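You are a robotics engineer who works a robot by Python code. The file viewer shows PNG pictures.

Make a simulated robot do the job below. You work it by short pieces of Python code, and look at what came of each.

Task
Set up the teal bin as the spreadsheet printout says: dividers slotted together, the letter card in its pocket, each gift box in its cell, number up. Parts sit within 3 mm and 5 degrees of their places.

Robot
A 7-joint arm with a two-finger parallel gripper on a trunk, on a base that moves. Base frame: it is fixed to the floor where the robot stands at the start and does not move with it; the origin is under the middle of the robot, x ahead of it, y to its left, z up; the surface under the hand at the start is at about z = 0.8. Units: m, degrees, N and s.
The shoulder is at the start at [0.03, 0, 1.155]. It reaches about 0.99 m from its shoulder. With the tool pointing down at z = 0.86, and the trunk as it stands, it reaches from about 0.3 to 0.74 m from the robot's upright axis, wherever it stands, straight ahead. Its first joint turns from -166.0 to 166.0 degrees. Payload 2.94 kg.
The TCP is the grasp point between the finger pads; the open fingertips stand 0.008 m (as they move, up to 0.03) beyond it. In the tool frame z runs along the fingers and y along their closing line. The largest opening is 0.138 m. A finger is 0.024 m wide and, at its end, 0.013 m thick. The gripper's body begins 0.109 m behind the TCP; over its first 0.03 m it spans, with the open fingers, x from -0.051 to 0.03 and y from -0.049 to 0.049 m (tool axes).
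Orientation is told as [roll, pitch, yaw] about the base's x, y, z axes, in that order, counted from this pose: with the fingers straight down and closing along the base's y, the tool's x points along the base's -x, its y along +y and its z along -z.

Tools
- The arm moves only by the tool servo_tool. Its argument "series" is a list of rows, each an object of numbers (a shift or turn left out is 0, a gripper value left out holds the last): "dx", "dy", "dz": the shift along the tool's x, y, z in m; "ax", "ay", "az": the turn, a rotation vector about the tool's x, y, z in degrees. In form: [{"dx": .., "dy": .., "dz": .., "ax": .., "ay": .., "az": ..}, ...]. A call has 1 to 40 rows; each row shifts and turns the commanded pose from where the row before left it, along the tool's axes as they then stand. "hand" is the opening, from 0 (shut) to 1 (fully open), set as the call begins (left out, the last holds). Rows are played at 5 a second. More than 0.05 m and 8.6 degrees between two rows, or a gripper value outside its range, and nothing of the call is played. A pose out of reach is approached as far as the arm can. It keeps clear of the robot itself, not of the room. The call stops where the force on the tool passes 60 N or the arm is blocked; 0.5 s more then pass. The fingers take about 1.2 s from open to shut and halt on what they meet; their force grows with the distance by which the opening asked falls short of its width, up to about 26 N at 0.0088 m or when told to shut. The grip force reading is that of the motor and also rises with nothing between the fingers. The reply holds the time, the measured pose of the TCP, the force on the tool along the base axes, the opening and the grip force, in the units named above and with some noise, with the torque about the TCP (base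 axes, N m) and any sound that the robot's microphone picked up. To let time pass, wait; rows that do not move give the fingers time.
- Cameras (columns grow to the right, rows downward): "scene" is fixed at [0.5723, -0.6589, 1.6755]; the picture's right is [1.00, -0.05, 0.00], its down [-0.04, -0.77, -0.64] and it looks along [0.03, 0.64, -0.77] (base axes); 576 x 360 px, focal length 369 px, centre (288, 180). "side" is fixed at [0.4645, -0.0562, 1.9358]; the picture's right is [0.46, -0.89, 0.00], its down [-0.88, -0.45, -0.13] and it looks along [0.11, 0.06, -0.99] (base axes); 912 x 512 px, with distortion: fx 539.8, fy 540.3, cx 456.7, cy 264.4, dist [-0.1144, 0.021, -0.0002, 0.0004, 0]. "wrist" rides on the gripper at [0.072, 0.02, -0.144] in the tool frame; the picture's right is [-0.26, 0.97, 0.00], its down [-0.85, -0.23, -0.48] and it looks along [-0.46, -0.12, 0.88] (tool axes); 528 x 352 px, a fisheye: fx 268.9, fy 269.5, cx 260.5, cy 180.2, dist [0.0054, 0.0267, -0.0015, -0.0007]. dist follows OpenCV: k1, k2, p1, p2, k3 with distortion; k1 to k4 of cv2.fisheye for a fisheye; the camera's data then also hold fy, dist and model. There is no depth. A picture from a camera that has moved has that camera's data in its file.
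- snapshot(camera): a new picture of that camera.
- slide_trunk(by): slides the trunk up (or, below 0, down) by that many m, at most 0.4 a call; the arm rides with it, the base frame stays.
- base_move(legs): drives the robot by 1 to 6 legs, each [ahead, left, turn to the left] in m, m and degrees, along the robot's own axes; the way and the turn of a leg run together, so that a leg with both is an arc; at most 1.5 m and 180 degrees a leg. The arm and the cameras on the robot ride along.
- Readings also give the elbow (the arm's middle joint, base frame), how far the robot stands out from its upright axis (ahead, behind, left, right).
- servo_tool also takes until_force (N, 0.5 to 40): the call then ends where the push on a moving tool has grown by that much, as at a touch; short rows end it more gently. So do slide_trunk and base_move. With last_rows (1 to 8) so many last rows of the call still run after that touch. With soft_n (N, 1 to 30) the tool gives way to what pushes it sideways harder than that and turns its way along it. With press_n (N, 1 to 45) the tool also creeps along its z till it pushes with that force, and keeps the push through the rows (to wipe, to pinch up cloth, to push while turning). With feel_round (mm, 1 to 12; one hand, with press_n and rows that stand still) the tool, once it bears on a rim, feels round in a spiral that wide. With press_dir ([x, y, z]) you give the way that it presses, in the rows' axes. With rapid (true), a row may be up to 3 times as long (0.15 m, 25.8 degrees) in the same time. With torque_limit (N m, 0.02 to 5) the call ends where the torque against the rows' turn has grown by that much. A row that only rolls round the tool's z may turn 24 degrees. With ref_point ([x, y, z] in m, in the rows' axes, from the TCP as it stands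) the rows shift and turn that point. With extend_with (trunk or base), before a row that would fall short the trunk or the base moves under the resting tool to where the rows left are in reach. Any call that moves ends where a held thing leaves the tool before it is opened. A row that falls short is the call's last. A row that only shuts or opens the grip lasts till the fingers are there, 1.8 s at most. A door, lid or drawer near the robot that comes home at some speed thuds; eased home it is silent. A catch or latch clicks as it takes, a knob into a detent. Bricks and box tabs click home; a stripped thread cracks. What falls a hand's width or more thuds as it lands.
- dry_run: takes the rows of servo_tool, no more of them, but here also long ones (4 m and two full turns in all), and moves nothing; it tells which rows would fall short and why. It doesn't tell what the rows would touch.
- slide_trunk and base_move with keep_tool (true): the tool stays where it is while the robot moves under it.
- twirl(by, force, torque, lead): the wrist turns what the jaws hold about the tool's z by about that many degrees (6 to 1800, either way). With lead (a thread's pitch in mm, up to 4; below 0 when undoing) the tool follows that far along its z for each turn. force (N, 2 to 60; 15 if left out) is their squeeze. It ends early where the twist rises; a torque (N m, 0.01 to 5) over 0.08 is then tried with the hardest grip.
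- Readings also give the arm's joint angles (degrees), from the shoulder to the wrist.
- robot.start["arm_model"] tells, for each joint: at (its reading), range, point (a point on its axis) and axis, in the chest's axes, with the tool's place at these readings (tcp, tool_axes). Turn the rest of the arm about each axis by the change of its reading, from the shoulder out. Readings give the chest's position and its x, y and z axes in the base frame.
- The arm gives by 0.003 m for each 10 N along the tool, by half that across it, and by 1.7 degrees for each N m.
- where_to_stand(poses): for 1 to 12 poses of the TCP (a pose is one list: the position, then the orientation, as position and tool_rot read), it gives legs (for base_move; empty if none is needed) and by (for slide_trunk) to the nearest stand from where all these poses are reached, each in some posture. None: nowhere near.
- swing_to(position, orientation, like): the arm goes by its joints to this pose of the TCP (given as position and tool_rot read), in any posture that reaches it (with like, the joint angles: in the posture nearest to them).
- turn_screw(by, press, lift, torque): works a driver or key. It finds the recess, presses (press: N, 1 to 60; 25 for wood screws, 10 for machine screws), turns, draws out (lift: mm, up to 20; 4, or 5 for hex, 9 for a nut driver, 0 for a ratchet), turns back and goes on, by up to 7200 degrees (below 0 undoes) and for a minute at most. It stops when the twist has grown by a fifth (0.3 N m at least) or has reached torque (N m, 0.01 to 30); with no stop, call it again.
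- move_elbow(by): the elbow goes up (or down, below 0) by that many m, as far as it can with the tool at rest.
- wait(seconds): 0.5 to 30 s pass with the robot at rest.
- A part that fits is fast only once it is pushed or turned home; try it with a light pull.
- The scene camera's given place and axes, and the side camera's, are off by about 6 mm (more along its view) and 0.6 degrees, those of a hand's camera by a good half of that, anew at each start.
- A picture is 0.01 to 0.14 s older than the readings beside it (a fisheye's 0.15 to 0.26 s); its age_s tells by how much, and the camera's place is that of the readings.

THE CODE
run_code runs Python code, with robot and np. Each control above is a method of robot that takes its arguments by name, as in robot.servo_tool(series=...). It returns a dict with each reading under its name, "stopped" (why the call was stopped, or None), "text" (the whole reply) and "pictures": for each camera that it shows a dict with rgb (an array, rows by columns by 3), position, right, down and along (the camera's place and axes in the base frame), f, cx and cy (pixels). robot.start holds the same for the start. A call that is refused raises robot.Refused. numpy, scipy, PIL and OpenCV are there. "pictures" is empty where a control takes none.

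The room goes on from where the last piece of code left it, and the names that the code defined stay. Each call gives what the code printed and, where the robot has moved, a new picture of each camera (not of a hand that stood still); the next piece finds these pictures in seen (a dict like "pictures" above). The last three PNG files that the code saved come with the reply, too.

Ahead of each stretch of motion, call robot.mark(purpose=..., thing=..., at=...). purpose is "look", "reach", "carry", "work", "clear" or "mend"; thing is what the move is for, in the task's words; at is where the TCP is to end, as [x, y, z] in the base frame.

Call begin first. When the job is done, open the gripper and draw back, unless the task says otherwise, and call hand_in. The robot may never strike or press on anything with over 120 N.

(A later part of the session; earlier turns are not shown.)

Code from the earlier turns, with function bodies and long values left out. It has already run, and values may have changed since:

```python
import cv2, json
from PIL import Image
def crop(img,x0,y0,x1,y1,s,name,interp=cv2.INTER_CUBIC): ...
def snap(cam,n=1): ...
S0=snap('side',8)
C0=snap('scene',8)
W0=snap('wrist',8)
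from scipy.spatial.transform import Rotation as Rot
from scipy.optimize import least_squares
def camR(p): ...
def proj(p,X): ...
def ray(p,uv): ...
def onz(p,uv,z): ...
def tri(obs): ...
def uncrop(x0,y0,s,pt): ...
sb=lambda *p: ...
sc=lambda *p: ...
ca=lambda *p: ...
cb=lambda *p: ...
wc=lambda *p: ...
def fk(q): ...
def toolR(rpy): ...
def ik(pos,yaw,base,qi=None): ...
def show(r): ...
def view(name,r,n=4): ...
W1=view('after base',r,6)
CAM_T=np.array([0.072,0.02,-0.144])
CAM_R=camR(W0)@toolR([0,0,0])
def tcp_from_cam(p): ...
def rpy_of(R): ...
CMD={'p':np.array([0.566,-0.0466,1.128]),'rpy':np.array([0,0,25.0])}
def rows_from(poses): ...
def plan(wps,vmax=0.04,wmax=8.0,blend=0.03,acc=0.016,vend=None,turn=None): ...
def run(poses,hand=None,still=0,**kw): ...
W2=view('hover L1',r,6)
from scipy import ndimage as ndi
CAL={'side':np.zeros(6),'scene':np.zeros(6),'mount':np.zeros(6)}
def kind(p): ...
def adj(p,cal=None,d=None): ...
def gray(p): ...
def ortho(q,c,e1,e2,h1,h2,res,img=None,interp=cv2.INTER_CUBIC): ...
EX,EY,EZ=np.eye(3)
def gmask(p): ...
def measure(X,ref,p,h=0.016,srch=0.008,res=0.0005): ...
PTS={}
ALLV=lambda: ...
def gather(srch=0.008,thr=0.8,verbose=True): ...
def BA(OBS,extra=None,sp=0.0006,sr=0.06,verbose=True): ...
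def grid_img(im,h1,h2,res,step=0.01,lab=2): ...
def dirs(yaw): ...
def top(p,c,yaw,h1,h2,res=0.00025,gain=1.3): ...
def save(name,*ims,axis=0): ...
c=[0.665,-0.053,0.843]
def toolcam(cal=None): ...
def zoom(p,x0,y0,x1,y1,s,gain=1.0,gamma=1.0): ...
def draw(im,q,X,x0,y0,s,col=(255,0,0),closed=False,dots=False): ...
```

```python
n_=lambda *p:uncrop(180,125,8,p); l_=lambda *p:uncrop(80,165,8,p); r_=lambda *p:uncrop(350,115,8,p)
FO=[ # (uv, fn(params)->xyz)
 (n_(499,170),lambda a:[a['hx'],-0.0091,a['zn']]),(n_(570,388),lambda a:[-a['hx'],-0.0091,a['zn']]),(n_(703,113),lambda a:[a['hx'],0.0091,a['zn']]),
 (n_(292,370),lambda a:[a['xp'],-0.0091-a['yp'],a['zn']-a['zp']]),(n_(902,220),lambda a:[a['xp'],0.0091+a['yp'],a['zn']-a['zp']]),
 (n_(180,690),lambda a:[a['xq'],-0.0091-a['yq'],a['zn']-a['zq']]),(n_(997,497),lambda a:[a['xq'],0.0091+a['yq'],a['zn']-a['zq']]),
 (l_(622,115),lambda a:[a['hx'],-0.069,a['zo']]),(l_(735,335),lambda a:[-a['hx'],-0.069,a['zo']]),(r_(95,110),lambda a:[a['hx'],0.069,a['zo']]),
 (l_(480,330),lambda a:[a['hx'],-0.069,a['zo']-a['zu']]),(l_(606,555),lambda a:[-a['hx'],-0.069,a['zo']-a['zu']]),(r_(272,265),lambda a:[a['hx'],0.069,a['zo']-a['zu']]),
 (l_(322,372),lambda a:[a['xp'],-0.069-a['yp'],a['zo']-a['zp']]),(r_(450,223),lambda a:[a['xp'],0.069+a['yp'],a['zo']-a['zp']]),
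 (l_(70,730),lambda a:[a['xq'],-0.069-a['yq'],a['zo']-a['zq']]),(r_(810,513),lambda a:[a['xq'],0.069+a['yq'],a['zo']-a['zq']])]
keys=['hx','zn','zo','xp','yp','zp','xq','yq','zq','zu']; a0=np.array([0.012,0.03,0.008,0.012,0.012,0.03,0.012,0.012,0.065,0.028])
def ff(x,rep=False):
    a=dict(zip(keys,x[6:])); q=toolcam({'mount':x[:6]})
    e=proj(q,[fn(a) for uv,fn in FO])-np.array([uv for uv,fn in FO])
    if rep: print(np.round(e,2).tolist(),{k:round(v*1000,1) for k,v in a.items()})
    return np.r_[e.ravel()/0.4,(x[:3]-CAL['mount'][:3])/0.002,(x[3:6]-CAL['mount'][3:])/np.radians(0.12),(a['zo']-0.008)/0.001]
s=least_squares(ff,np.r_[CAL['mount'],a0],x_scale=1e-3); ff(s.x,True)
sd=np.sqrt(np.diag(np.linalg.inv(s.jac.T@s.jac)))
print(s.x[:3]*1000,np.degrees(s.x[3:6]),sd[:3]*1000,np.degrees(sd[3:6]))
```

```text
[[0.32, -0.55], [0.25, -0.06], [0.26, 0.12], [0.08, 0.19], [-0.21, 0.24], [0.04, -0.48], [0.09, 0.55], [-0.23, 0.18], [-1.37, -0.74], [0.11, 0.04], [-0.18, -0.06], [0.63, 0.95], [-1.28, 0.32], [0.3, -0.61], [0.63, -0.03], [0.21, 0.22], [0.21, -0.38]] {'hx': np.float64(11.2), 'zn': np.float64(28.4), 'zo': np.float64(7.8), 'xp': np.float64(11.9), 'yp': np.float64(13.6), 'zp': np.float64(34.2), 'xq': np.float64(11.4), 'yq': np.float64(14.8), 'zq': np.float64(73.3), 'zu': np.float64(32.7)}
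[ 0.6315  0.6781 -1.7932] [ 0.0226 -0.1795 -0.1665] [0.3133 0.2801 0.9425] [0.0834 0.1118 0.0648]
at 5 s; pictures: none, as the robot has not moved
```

```python
J=np.r_[s.jac[:-7],s.jac[-1:]]; rr=np.r_[s.fun[:-7],s.fun[-1:]]
Jm,Ja=J[:,:6],J[:,6:]; Pp=np.eye(len(J))-Ja@np.linalg.pinv(Ja); FJ=Pp@Jm/1.3; Fr=Pp@rr/1.3; Fx=s.x[:6].copy()
def fing(cal,D,X): return Fr+FJ@(cal['mount']-Fx)
def recal(verbose=True,srch=0.005,**kw):
    OBS=gather(srch,0.84,False); BA(OBS,extra=fing,verbose=verbose,**kw); return OBS
OBS=recal()
def ridge(p,c,yaw,xs,half=0.005,w=0.003,win=0.004):
    """across-offset of a bright strip of width w at stations xs along a line through c"""
    e1,e2=dirs(yaw); q=adj(p); out=[]; res=0.0001
    for x in xs:
        im,_=ortho(q,np.array(c)+x*e1,e1,e2,win,half+0.004,res,gray(p)); pr=ndi.gaussian_filter1d(im.mean(1),2); y=(np.arange(len(pr))-(len(pr)-1)/2)*res
        g=np.gradient(pr); k=int(round(w/res)); sc_=g[:-k]-g[k:]; yy=(y[:-k]+y[k:])/2; m=abs(yy)<=half
        i=np.argmax(np.where(m,sc_,-1e9)); 
        a=i-8+np.argmax(g[i-8:i+9]); b=i+k-8+np.argmin(g[i+k-8:i+k+9])
        out.append([x,(y[a]+y[b])/2,y[b]-y[a],sc_[i]])
    return np.array(out)
for z in (0.843,0.846):
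  for p in (S0,C0,W0,W1,W2):
    o=ridge(p,[0.665,-0.053,z],25,[-0.12,-0.1,-0.08,-0.05,-0.03,0.03,0.05,0.08,0.1,0.12]); print(z,p['name'],np.round(o[:,1]*1000,1),np.round(o[:,2].mean()*1000,1))
c=[0.665,-0.053,0.845]
save('a.png',*[top(p,c,25,0.16,0.03) for p in (S0,C0,W1,W2)])
# side face of the divider
e1,e2=dirs(25)
def face(p,c,yaw,h1,h2,res=0.00025,gain=1.6):
    e1,e2=dirs(yaw); im,_=ortho(adj(p),c,e1,-EZ,h1,h2,res,p['f32'] if 'f32' in p else None)
    return grid_img(np.clip(im*gain,0,255).astype(np.uint8),h1,h2,res)
save('b.png',face(C0,np.array([0.665,-0.053,0.83])-0.004*e2,25,0.16,0.035),face(W0,np.array([0.665,-0.053,0.83])-0.001*e2,25,0.16,0.035,gain=2))
```

```text
side 24 rms 0.04 max 0.10 d7
scene 18 rms 0.02 max 0.05 b821
start 17 rms 0.03 max 0.08 b822
after base 19 rms 0.06 max 0.29 d7
hover L1 13 rms 0.03 max 0.07 d7
side [ 2.2475 -2.6736  2.2515] [-0.108   0.153   0.2381] sd [3.2818 2.7941 2.1317] [0.1496 0.1779 0.0831]
scene [  1.7472   5.6901 -12.9122] [-0.4458  0.256  -0.3606] sd [2.1347 1.9744 2.7442] [0.1241 0.1502 0.0887]
mount [ 0.746   0.5488 -1.7967] [-0.013  -0.2108 -0.197 ] sd [0.3139 0.2876 1.2084] [0.0847 0.1003 0.0746]
start [0.42 0.37 0.53] [ 0.033 -0.053 -0.01 ]
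after base [-0.55  0.09  0.02] [-0.024 -0.001  0.025]
hover L1 [ 0.09 -0.49 -0.45] [-0.017  0.023  0.006]
floor 0.8002302496425835
0.843 side [-4.3 -4.4 -4.  -4.  -3.9 -3.8 -3.6 -3.6 -3.8 -3.6] 3.3
0.843 scene [-3.4 -3.4 -2.4 -2.8 -3.  -2.2 -2.3 -2.2 -1.8 -1.8] 3.8
0.843 start [-5.  -5.  -5.  -5.2 -5.  -4.5 -5.1 -5.  -5.  -4.4] 4.5
0.843 after base [-4.5 -4.6 -4.5 -4.6 -4.4 -4.1 -4.  -4.  -3.9 -4. ] 3.8
0.843 hover L1 [-4.3 -4.4 -4.4 -4.1 -4.  -3.9 -3.8 -3.8 -3.8 -3.8] 3.1
0.846 side [-4.1 -4.1 -3.8 -3.8 -3.7 -3.6 -3.4 -3.4 -3.6 -3.4] 3.3
0.846 scene [-5.2 -5.2 -4.2 -4.6 -4.9 -4.  -4.  -4.  -3.6 -3.6] 3.9
0.846 start [-3.3 -3.6 -3.5 -3.8 -3.4 -3.  -3.6 -3.1 -3.3 -2.9] 4.5
0.846 after base [-4.  -4.1 -4.  -4.2 -3.8 -3.6 -3.6 -3.5 -3.4 -3.5] 3.8
0.846 hover L1 [-4.  -4.2 -4.1 -3.8 -3.7 -3.6 -3.6 -3.4 -3.5 -3.6] 3.1
at 5 s; pictures: a.png, b.png
```

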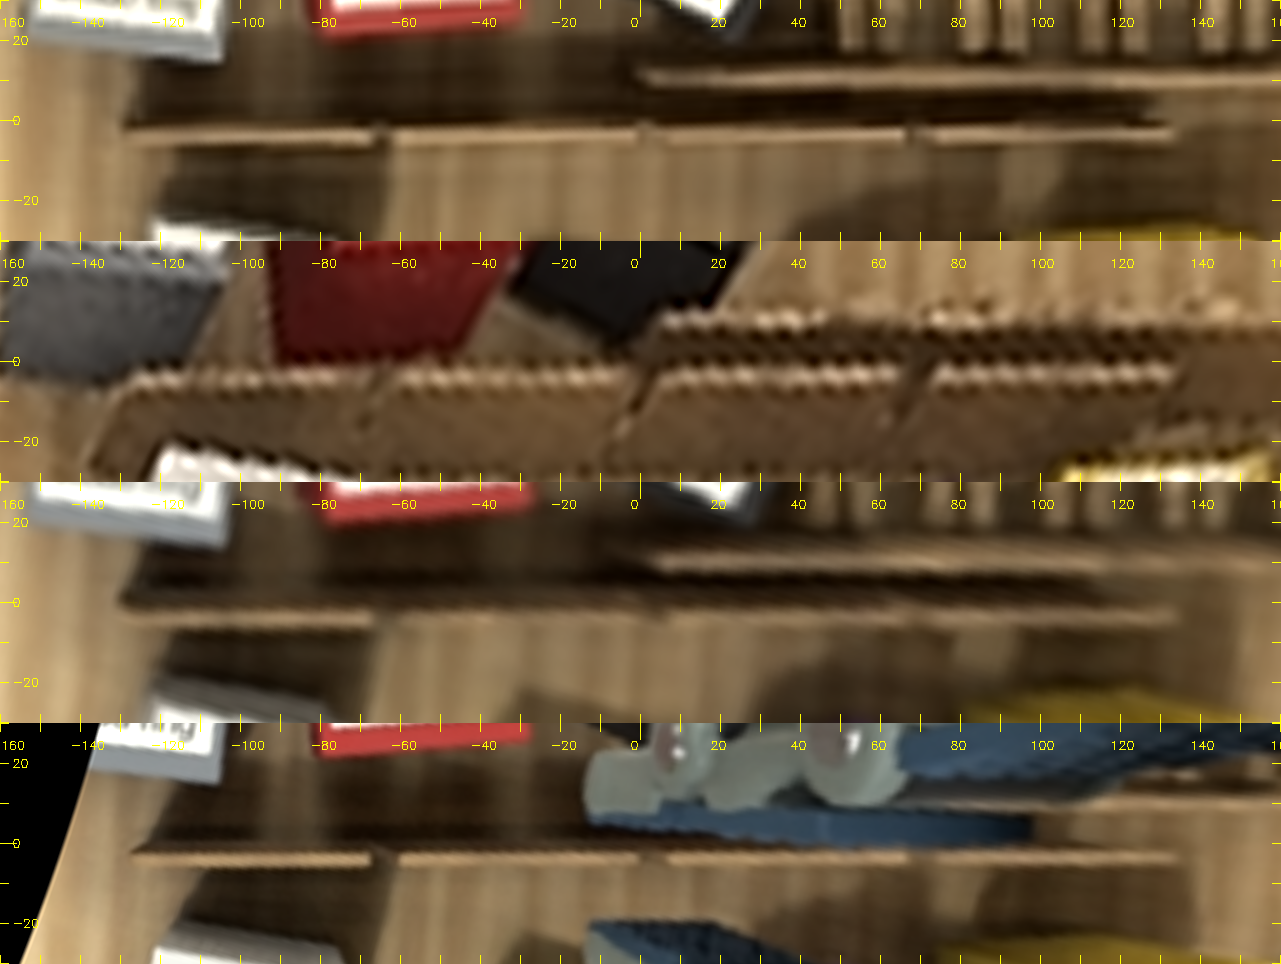

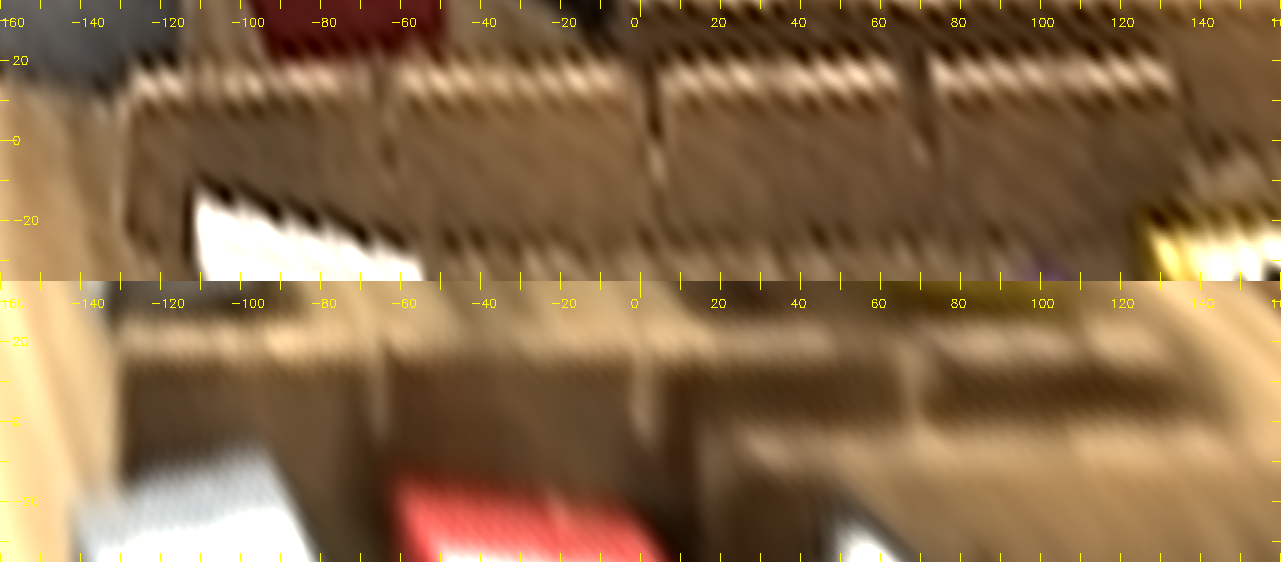

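```python
# text-up direction of each label in the side picture (degrees, picture axes), roughly
updir={812:(-0.62,-0.78),813:(0,1),814:(0.53,-0.85),815:(1,-0.02),816:(0.4,-0.92),817:(-1,-0.13),818:(0.96,-0.27),819:(-0.85,0.53),820:(-0.97,-0.22),821:(-0.97,-0.22),822:(-0.68,-0.73),823:(-0.8,0.6)}
BOX={}
qS=adj(S0)
for k,u in updir.items():
    X=PTS['b%d'%k]['X']; uv=proj(qS,X)[0]; d=onz(qS,uv+np.array(u)*5,X[2])[0]-X
    BOX[k]=dict(c=X.copy(),up=np.degrees(np.arctan2(d[1],d[0])))
def boxim(p,k,h=0.036,res=0.0003):
    b=BOX[k]; im=top(p,b['c'],b['up']-90,h,h,res,1.1); 
    if 'w' in b:
        n=im.shape[0]; a=(n-1)/2; w=b['w']/2/res
        cv2.rectangle(im,(int(round(a-w)),int(round(a-w))),(int(round(a+w)),int(round(a+w))),(0,255,255),1)
    return im
def sheet(ims,n): 
    ims=list(ims)+[np.zeros_like(ims[0])]*((-len(ims))%n)
    return np.concatenate([np.concatenate(ims[i:i+n],1) for i in range(0,len(ims),n)],0)
save('a.png',sheet([boxim(S0,k) for k in BOX],4))
save('b.png',sheet([boxim(W2,k) for k in BOX],4))
print({k:round(b['up'],1) for k,b in BOX.items()})
```

```text
{812: np.float64(64.9), 813: np.float64(-153.7), 814: np.float64(-4.3), 815: np.float64(-61.4), 816: np.float64(1.8), 817: np.float64(110.1), 818: np.float64(-46.5), 819: np.float64(149.6), 820: np.float64(104.6), 821: np.float64(104.6), 822: np.float64(69.9), 823: np.float64(153.5)}
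at 5 s; pictures: a.png, b.png
```

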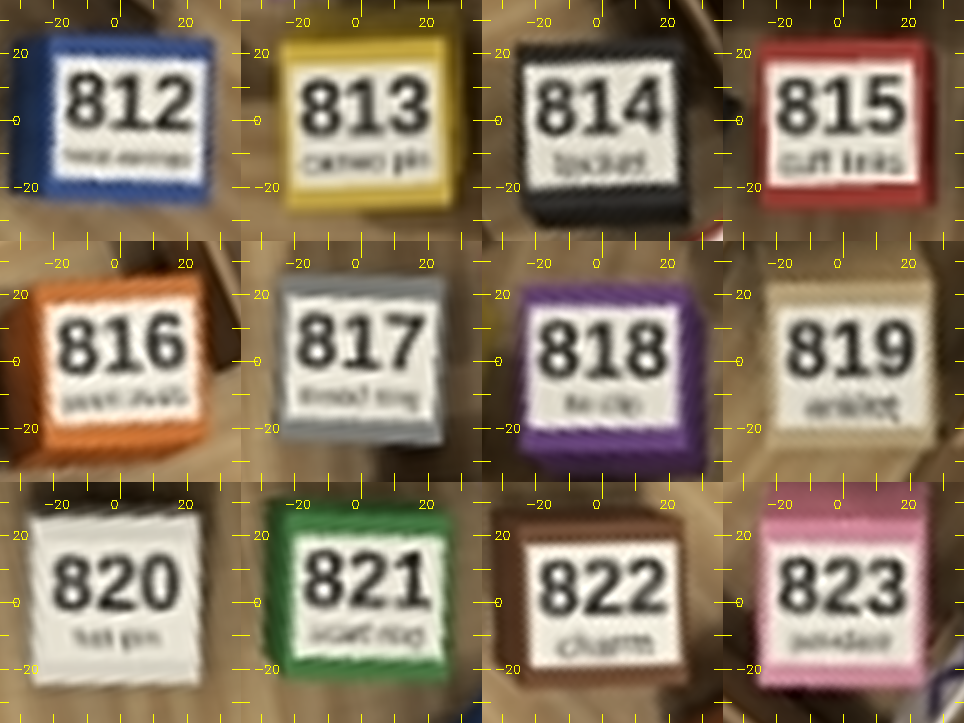

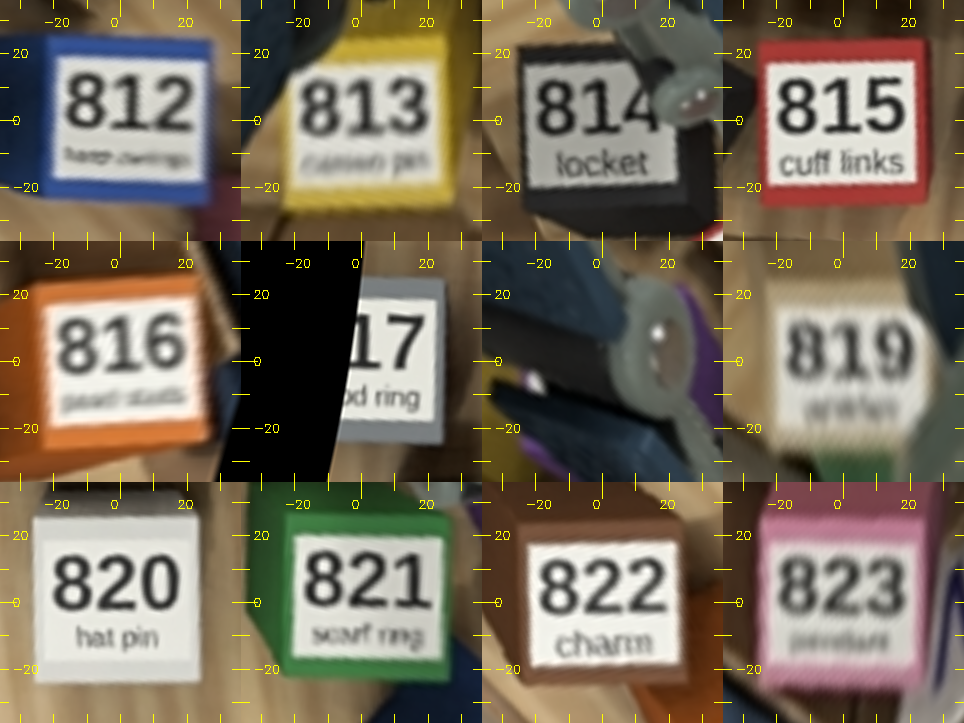

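```python
def edge_off(q,g,P0,nrm,tan,half=0.003,sign=1,win=0.002,res=0.0001,sig=0.0003):
    """offset along nrm of the strongest edge (sign=+1: gets brighter along nrm) near P0"""
    im,(mx,my)=ortho(q,P0,tan,nrm,win,half+0.001,res*1,g); pr=ndi.gaussian_filter1d(im.mean(1),sig/res)
    if mx.min()<0 or my.min()<0 or mx.max()>g.shape[1]-1 or my.max()>g.shape[0]-1: return np.nan,0
    y=(np.arange(len(pr))-(len(pr)-1)/2)*res; gr=np.gradient(pr); gr=abs(gr) if sign==0 else gr*sign
    i=np.argmax(np.where(abs(y)<=half,gr,-1e9)); a=i; b=i
    while a>0 and gr[a-1]>0.6*gr[i]: a-=1
    while b<len(gr)-1 and gr[b+1]>0.6*gr[i]: b+=1
    w=gr[a:b+1]-0.6*gr[i]
    return (y[a:b+1]*w).sum()/max(w.sum(),1e-9),gr[i]/res*0.001
def minch(p):
    if 'mn' not in p: p['mn']=np.ascontiguousarray((p['f32'] if 'f32' in p else p['rgb'].astype(np.float32)).min(2))
    return p['mn']
def fit_label(p,c,up,hw=0.0225,hh=0.01875,its=3,half=0.003,sides=(0,1,2,3)):
    q=adj(p); g=minch(p); c=np.array(c,float)
    for it in range(its):
        eu,el=dirs(up); er=-el; A=[];b=[]
        for si,(n,h,t,L) in enumerate([(eu,hh,er,hw),(-eu,hh,er,hw),(er,hw,eu,hh),(-er,hw,eu,hh)]):
            if si not in sides: continue
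            for s_ in np.linspace(-0.75,0.75,6)*L:
                rel=n*h+t*s_; o,st=edge_off(q,g,c+rel,n,t,half=half if it==0 else 0.0015,sign=-1)
                if np.isfinite(o): A.append([n[0],n[1],np.cross(EZ,rel)@n,si<2,si>=2]); b.append(o)
        A=np.array(A,float); b=np.array(b); w=np.ones(len(b))
        for j in range(6):
            x=np.linalg.lstsq(np.r_[A*w[:,None],[[0,0,0,.3,0],[0,0,0,0,.3]]],np.r_[b*w,0,0],rcond=None)[0]; e=b-A@x; w=1/np.sqrt(1+(e/0.0002)**2)
        c[:2]+=x[:2]; up+=np.degrees(x[2])
    return c,up,x[3:]*1000,np.median(abs(e))*1000
for k,b in BOX.items():
    out=[]
    for p in (S0,W1,W2):
        if k==820: c,up,sz,e=fit_label(p,b['c'],b['up'],0.025,0.025)
        else: c,up,sz,e=fit_label(p,b['c'],b['up'],half=0.004)
        out.append((c,up)); print(k,p['name'],c,round(up,1),np.round(sz,2),round(e,2))
    b['c'],b['up']=out[0]; b['w']=0.05
```

```text
812 side [ 0.7495 -0.1893  0.8513] 63.2 [-0.49 -0.18] 0.06
812 after base [ 0.7492 -0.1892  0.8513] 63.3 [-0.3   0.31] 0.11
812 hover L1 [ 0.7495 -0.1894  0.8513] 63.1 [-0.43 -0.11] 0.06
813 side [ 0.8044 -0.0493  0.8539] -151.4 [-0.41  0.47] 0.14
813 after base [ 0.8043 -0.0494  0.8539] -151.8 [-0.13  0.63] 0.13
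813 hover L1 [ 0.8044 -0.0494  0.8539] -151.6 [-0.32 -0.07] 0.05
814 side [0.6534 0.0002 0.8556] -2.0 [-0.39 -0.12] 0.1
814 after base [0.6535 0.     0.8556] -2.1 [-0.1  -0.03] 0.11
814 hover L1 [0.6533 0.0002 0.8556] -2.2 [-0.48 -0.15] 0.05
815 side [ 0.5923 -0.0335  0.8571] -59.5 [-0.47 -0.2 ] 0.3
815 after base [ 0.5925 -0.0335  0.8571] -60.9 [-0.27  0.18] 0.07
815 hover L1 [ 0.5925 -0.0336  0.8571] -60.5 [-0.51 -0.25] 0.04
816 side [ 0.6789 -0.3439  0.8505] 4.9 [-0.55  0.12] 0.16
816 after base [ 0.679  -0.3439  0.8505] 4.7 [-0.25  0.65] 0.13
816 hover L1 [ 0.6791 -0.3443  0.8505] 4.9 [-0.47  0.32] 0.07
817 side [ 0.5319 -0.0682  0.8528] 108.7 [-0.75 -0.11] 0.2
817 after base [ 0.5319 -0.0681  0.8528] 108.5 [-0.45  0.1 ] 0.11
817 hover L1 [ 0.5314 -0.0683  0.8528] 108.9 [-0.57 -0.  ] 0.05
818 side [ 0.7478 -0.0911  0.8555] -46.6 [-0.54  0.13] 0.08
818 after base [ 0.7478 -0.0913  0.8555] -46.6 [-0.15  0.28] 0.08
818 hover L1 [ 0.7485 -0.0908  0.8555] -27.0 [ 0.61 -0.59] 1.1
819 side [ 0.907  -0.1872  0.8579] 149.8 [-0.47  0.64] 0.14
819 after base [ 0.9073 -0.1882  0.8579] 149.2 [0.72 0.96] 0.14
819 hover L1 [ 0.9076 -0.1881  0.8579] 149.6 [0.41 0.2 ] 0.17
820 side [ 0.5964 -0.1443  0.8508] 104.7 [0.03 0.07] 0.11
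820 after base [ 0.5964 -0.1442  0.8508] 105.1 [-0.03 -0.07] 0.12
820 hover L1 [ 0.5966 -0.1441  0.8508] 105.3 [-0.15 -0.19] 0.06
821 side [ 0.6843 -0.1391  0.853 ] 104.0 [-0.45 -0.03] 0.11
821 after base [ 0.6842 -0.1391  0.853 ] 103.7 [-0.29  0.05] 0.18
821 hover L1 [ 0.6844 -0.1391  0.853 ] 103.5 [-0.48 -0.21] 0.05
822 side [ 0.6403 -0.2683  0.8545] 71.6 [-0.41 -0.12] 0.05
822 after base [ 0.6404 -0.2682  0.8545] 71.6 [-0.35  0.35] 0.09
822 hover L1 [ 0.6406 -0.2682  0.8545] 71.4 [-0.5  -0.09] 0.07
823 side [ 0.8093 -0.2719  0.8574] 153.0 [-0.54  0.83] 0.07
823 after base [ 0.8081 -0.2744  0.8574] 152.4 [ 0.17 -0.06] 0.28
823 hover L1 [ 0.8088 -0.273   0.8574] 152.4 [-0.32  0.85] 0.15
at 5 s; pictures: none, as the robot has not moved
```

```python
def sync(v,yaw=True):
    q=adj(v); r_=rpy_of(q['R']); old=CMD['rpy'][2]
    print('sync: true',q['tcp'],np.round(r_,2),'minus cmd',np.round((q['tcp']-CMD['p'])*1000,1))
    CMD['p']=q['tcp'].copy()
    if yaw: CMD['rpy'][2]=old+((r_[2]-old+180)%360-180)
def locate(v,srch=0.005,thr=0.85,verbose=True):
    """fit one wrist view's pose to the known points"""
    for it in range(2):
        obs=[]
        for n,P in PTS.items():
            if P.get('until') is not None and v['r']['clock']>P['until']: continue
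            if P.get('since') is not None and v['r']['clock']<P['since']: continue
            if P['ref'] is v: continue
            m=measure(P['X'],P['ref'],v,h=P.get('h',0.016),srch=srch)
            if m is not None and m[1]>thr: obs.append((n,m[0],m[1]))
        if not obs: print('no points'); v['d']=np.zeros(6); return
        X=np.array([PTS[o[0]]['X'] for o in obs]); uv=np.array([o[1] for o in obs])
        def f(d):
            e=(proj(adj(v,None,d),X)-uv).ravel()/0.15
            return np.r_[np.sign(e)*np.sqrt(8*(np.sqrt(1+e*e/4)-1)),d[:3]/0.0007,d[3:]/np.radians(0.06)]
        s=least_squares(f,np.zeros(6),x_scale=1e-3); v['d']=s.x
    e=proj(adj(v),X)-uv
    if verbose: print(v['name'],[o[0] for o in obs],'rms %.2f'%np.sqrt((e**2).mean()),'d',np.round(s.x[:3]*1000,2),np.round(np.degrees(s.x[3:]),3),'tcp',adj(v)['tcp'],np.round(rpy_of(adj(v)['R']),2))
sync(W2)
e1,e2=dirs(25); L1c=np.array([0.665,-0.053,0.845])+0.0023*e1-0.00385*e2
g=L1c-0.019*e1; g[2]=0.854; print(g)
robot.mark(purpose='reach',thing='long divider',at=g.tolist())
r=run(plan([[g[0],g[1],0.90,25.15],[g[0],g[1],g[2],25.15]],vmax=0.025,acc=0.01,vend=0.004),hand=0.105,still=1)
W3=view('at L1',r,4); locate(W3)
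q=adj(W3)
save('a.png',zoom(W3,130,0,400,300,4,1.2,0.9))
o=ridge(W3,L1c,25.15,[-0.1,-0.08,-0.05,-0.03,0.03,0.05,0.08,0.1,0.12]); print(np.round(o[:,1]*1000,1))
print('L1 in tool',q['R'].T@(L1c-q['tcp']))
```

```text
sync: true [ 0.6432 -0.0628  0.9355] [ 0.13 -0.26 24.95] minus cmd [-1.8 -1.3  0.5]
[ 0.6515 -0.0635  0.854 ]
{'stopped': None, 'clock': 6.6, 'position': [0.6544, -0.0612, 0.854], 'tool_rot': [0.1, -0.2, 25.0], 'ft_force': [0.9, 0.1, 0.6], 'torque': [-0.03, -0.03, 0.0], 'gripper_width': 0.0145, 'grip_force': 0.0, 'joint angles': [8.2, 37.5, 4.9, 114.7, -6.1, 27.8, 1.1]}
["joints allow a turn about the tool's z of: [230.0, -220.0]", 'robot x, y, heading: [0.2143, -0.2334, 25.2]', 'chest position: [0.2154, -0.2323, 1.1548]']
7 rows; cmd [ 0.6515 -0.0635  0.854 ] [ 0.    0.   25.15] camtcp None None
at L1 ['b812', 'b814', 'b815', 'b820', 'b821', 'b823', 'd4', 'd8'] rms 0.13 d [-1.39  0.3   0.67] [-0.008 -0.013  0.015] tcp [ 0.6533 -0.063   0.8555] [ 0.1  -0.29 24.95]
[-0.1 -0.1  0.1  0.1  0.1 -0.1 -0.2 -0.1  1.6]
L1 in tool [-0.0171  0.0003  0.0106]
at 7 s; pictures: scene, wrist, side, a.png
```

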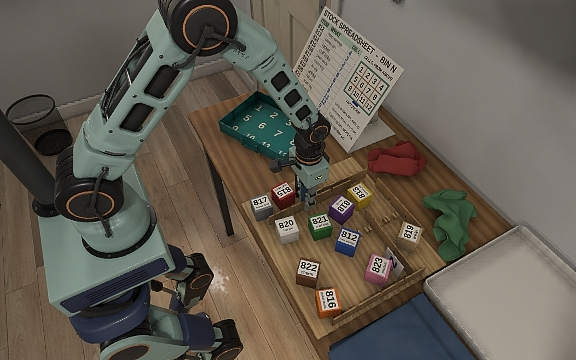

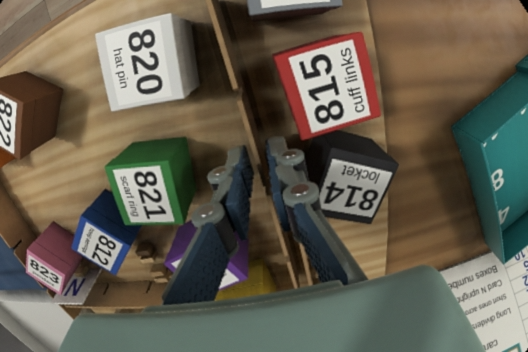

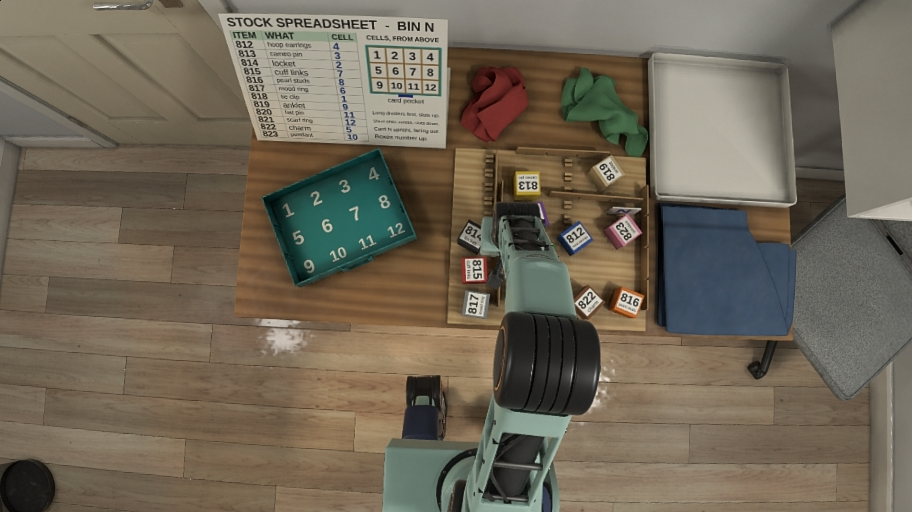

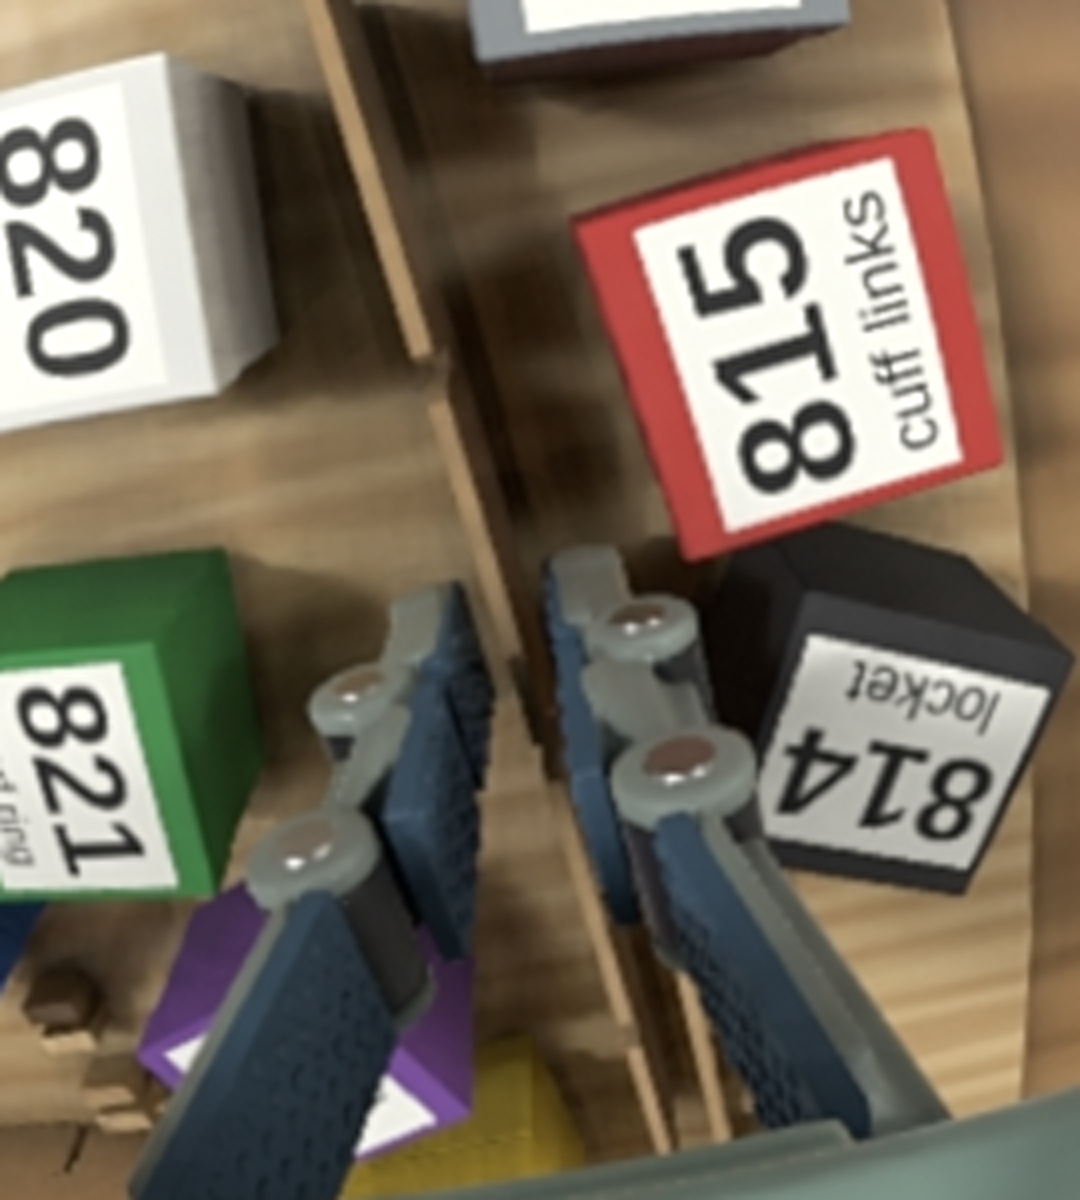

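```python
OBS=recal(sp=0.0009)
D=np.array([PTS['d%d'%i]['X'] for i in range(1,13)]); print(D.mean(0))
BIN=dict(c=np.array([0.5615,0.2735,0.842]),yaw=-39.7)
save('a.png',top(S0,BIN['c'],BIN['yaw'],0.15,0.125,0.00028,1.8))
save('b.png',top(W0,BIN['c'],BIN['yaw'],0.15,0.125,0.00028,1.6))
save('c.png',top(W1,BIN['c'],BIN['yaw'],0.15,0.125,0.00028,1.6))
```

```text
side 24 rms 0.04 max 0.10 d7
scene 18 rms 0.03 max 0.08 d8
start 17 rms 0.03 max 0.09 b822
after base 19 rms 0.06 max 0.28 d7
hover L1 13 rms 0.04 max 0.12 b814
at L1 8 rms 0.05 max 0.12 d8
side [ 2.7318 -2.2465  3.8915] [-0.1391  0.1625  0.2077] sd [3.2967 2.8445 2.3184] [0.1493 0.1766 0.084 ]
scene [  1.8833   4.2867 -11.9311] [-0.4601  0.2448 -0.3864] sd [2.1554 2.0561 2.7283] [0.119  0.1478 0.088 ]
mount [ 0.721   0.6682 -1.6414] [ 0.0216 -0.2119 -0.1715] sd [0.3125 0.2909 1.2101] [0.0849 0.0998 0.077 ]
start [0.45 0.7  0.69] [ 0.031 -0.04  -0.019]
after base [-0.33 -0.    0.16] [-0.018 -0.009  0.021]
hover L1 [ 0.61 -0.77 -0.78] [-0.009  0.029  0.003]
at L1 [-0.83  0.02  0.11] [-0.009 -0.011  0.012]
floor 0.7989688723914917
[0.563  0.2725 0.799 ]
at 7 s; pictures: a.png, b.png, c.png
```

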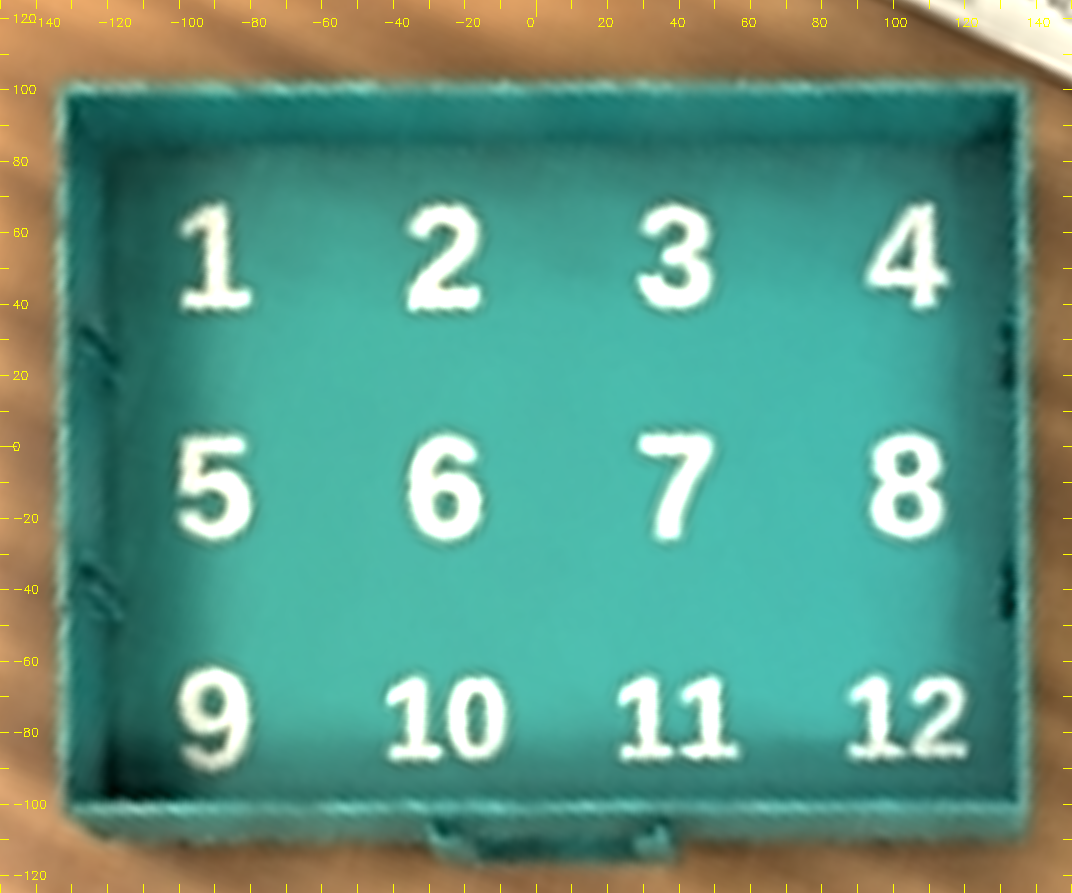

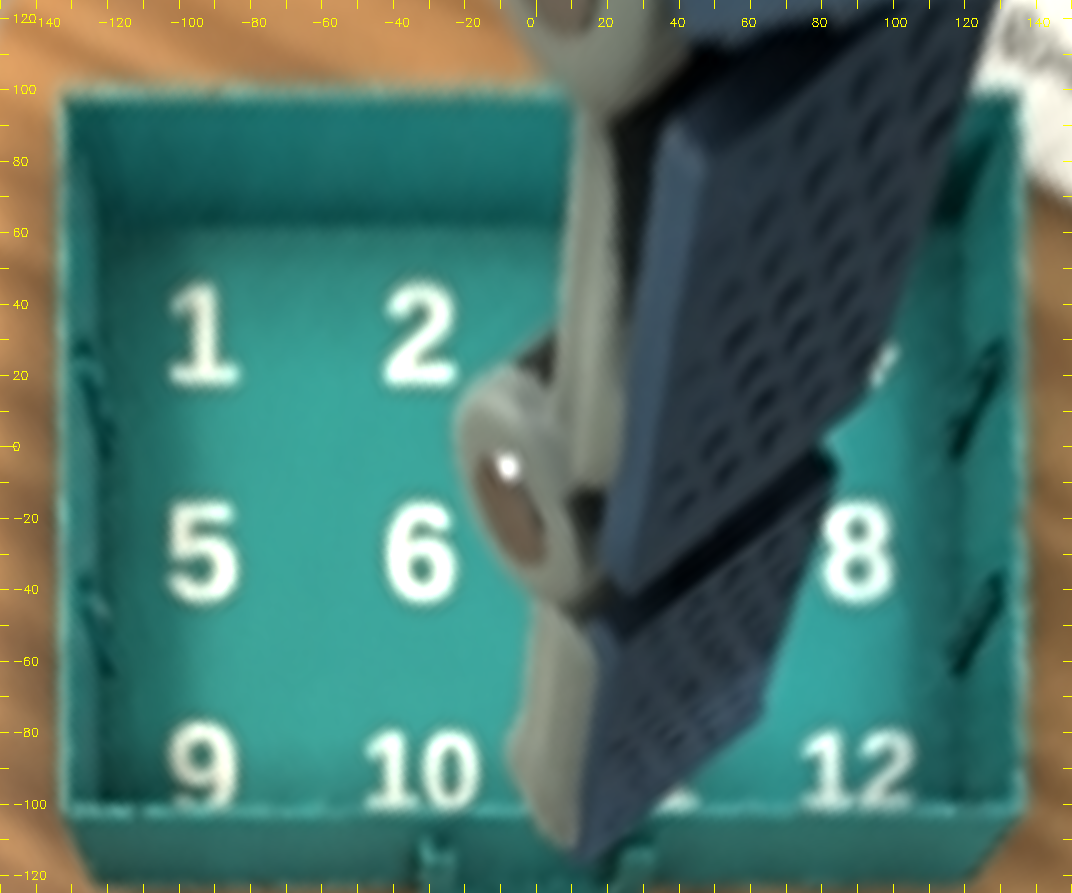

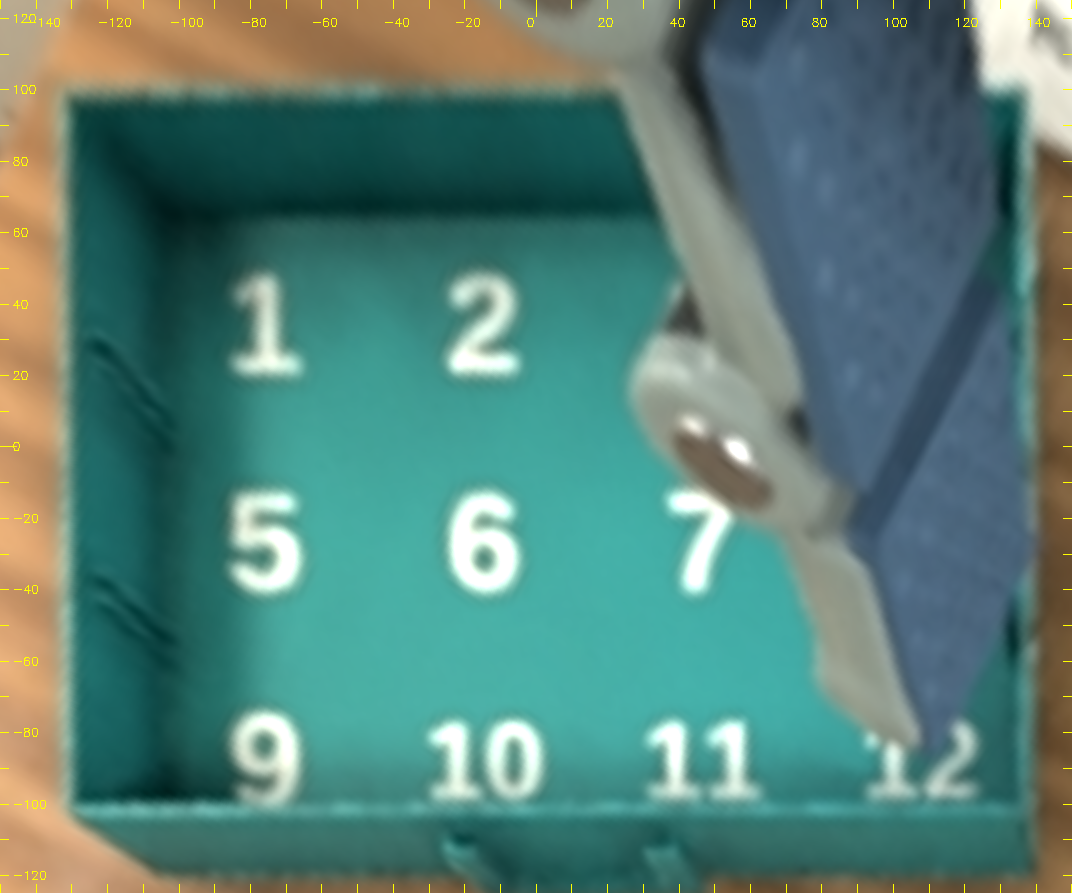

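```python
r=run([],hand=0.0,still=1)
W4=view('held L1',r,4); locate(W4); q=adj(W4)
save('a.png',zoom(W4,130,0,400,300,4,1.2,0.9))
o=ridge(W4,L1c,25.15,[-0.1,-0.08,-0.05,0.08,0.1]); print(np.round(o[:,1]*1000,1))
save('b.png',*[top(p,L1c,25.15,0.16,0.02) for p in (S0,W2,W3,W4)])
```

```text
{'stopped': None, 'clock': 7.4, 'position': [0.6535, -0.0618, 0.8559], 'tool_rot': [0.1, -0.2, 25.0], 'ft_force': [-0.1, 1.3, 0.3], 'torque': [0.02, 0.01, -0.03], 'gripper_width': 0.0027, 'grip_force': 22.5, 'joint angles': [8.3, 37.4, 4.9, 114.7, -6.1, 27.9, 1.0]}
['mean force: [0.25, -0.22, 0.29]', "joints allow a turn about the tool's z of: [230.0, -220.0]", 'robot x, y, heading: [0.2143, -0.2334, 25.2]', 'chest position: [0.2153, -0.2323, 1.1548]']
1 rows; cmd [ 0.6515 -0.0635  0.854 ] [ 0.    0.   25.15] camtcp None None
held L1 ['b812', 'b814', 'b815', 'b820', 'b821', 'b823', 'd4', 'd8'] rms 0.14 d [ 0.78 -0.9  -1.12] [-0.112 -0.095 -0.101] tcp [ 0.6543 -0.0635  0.8547] [ 0.12 -0.32 24.95]
[-1.  -1.2 -1.2 -2.  -2.2]
at 7 s; pictures: scene, wrist, side, a.png, b.png
```

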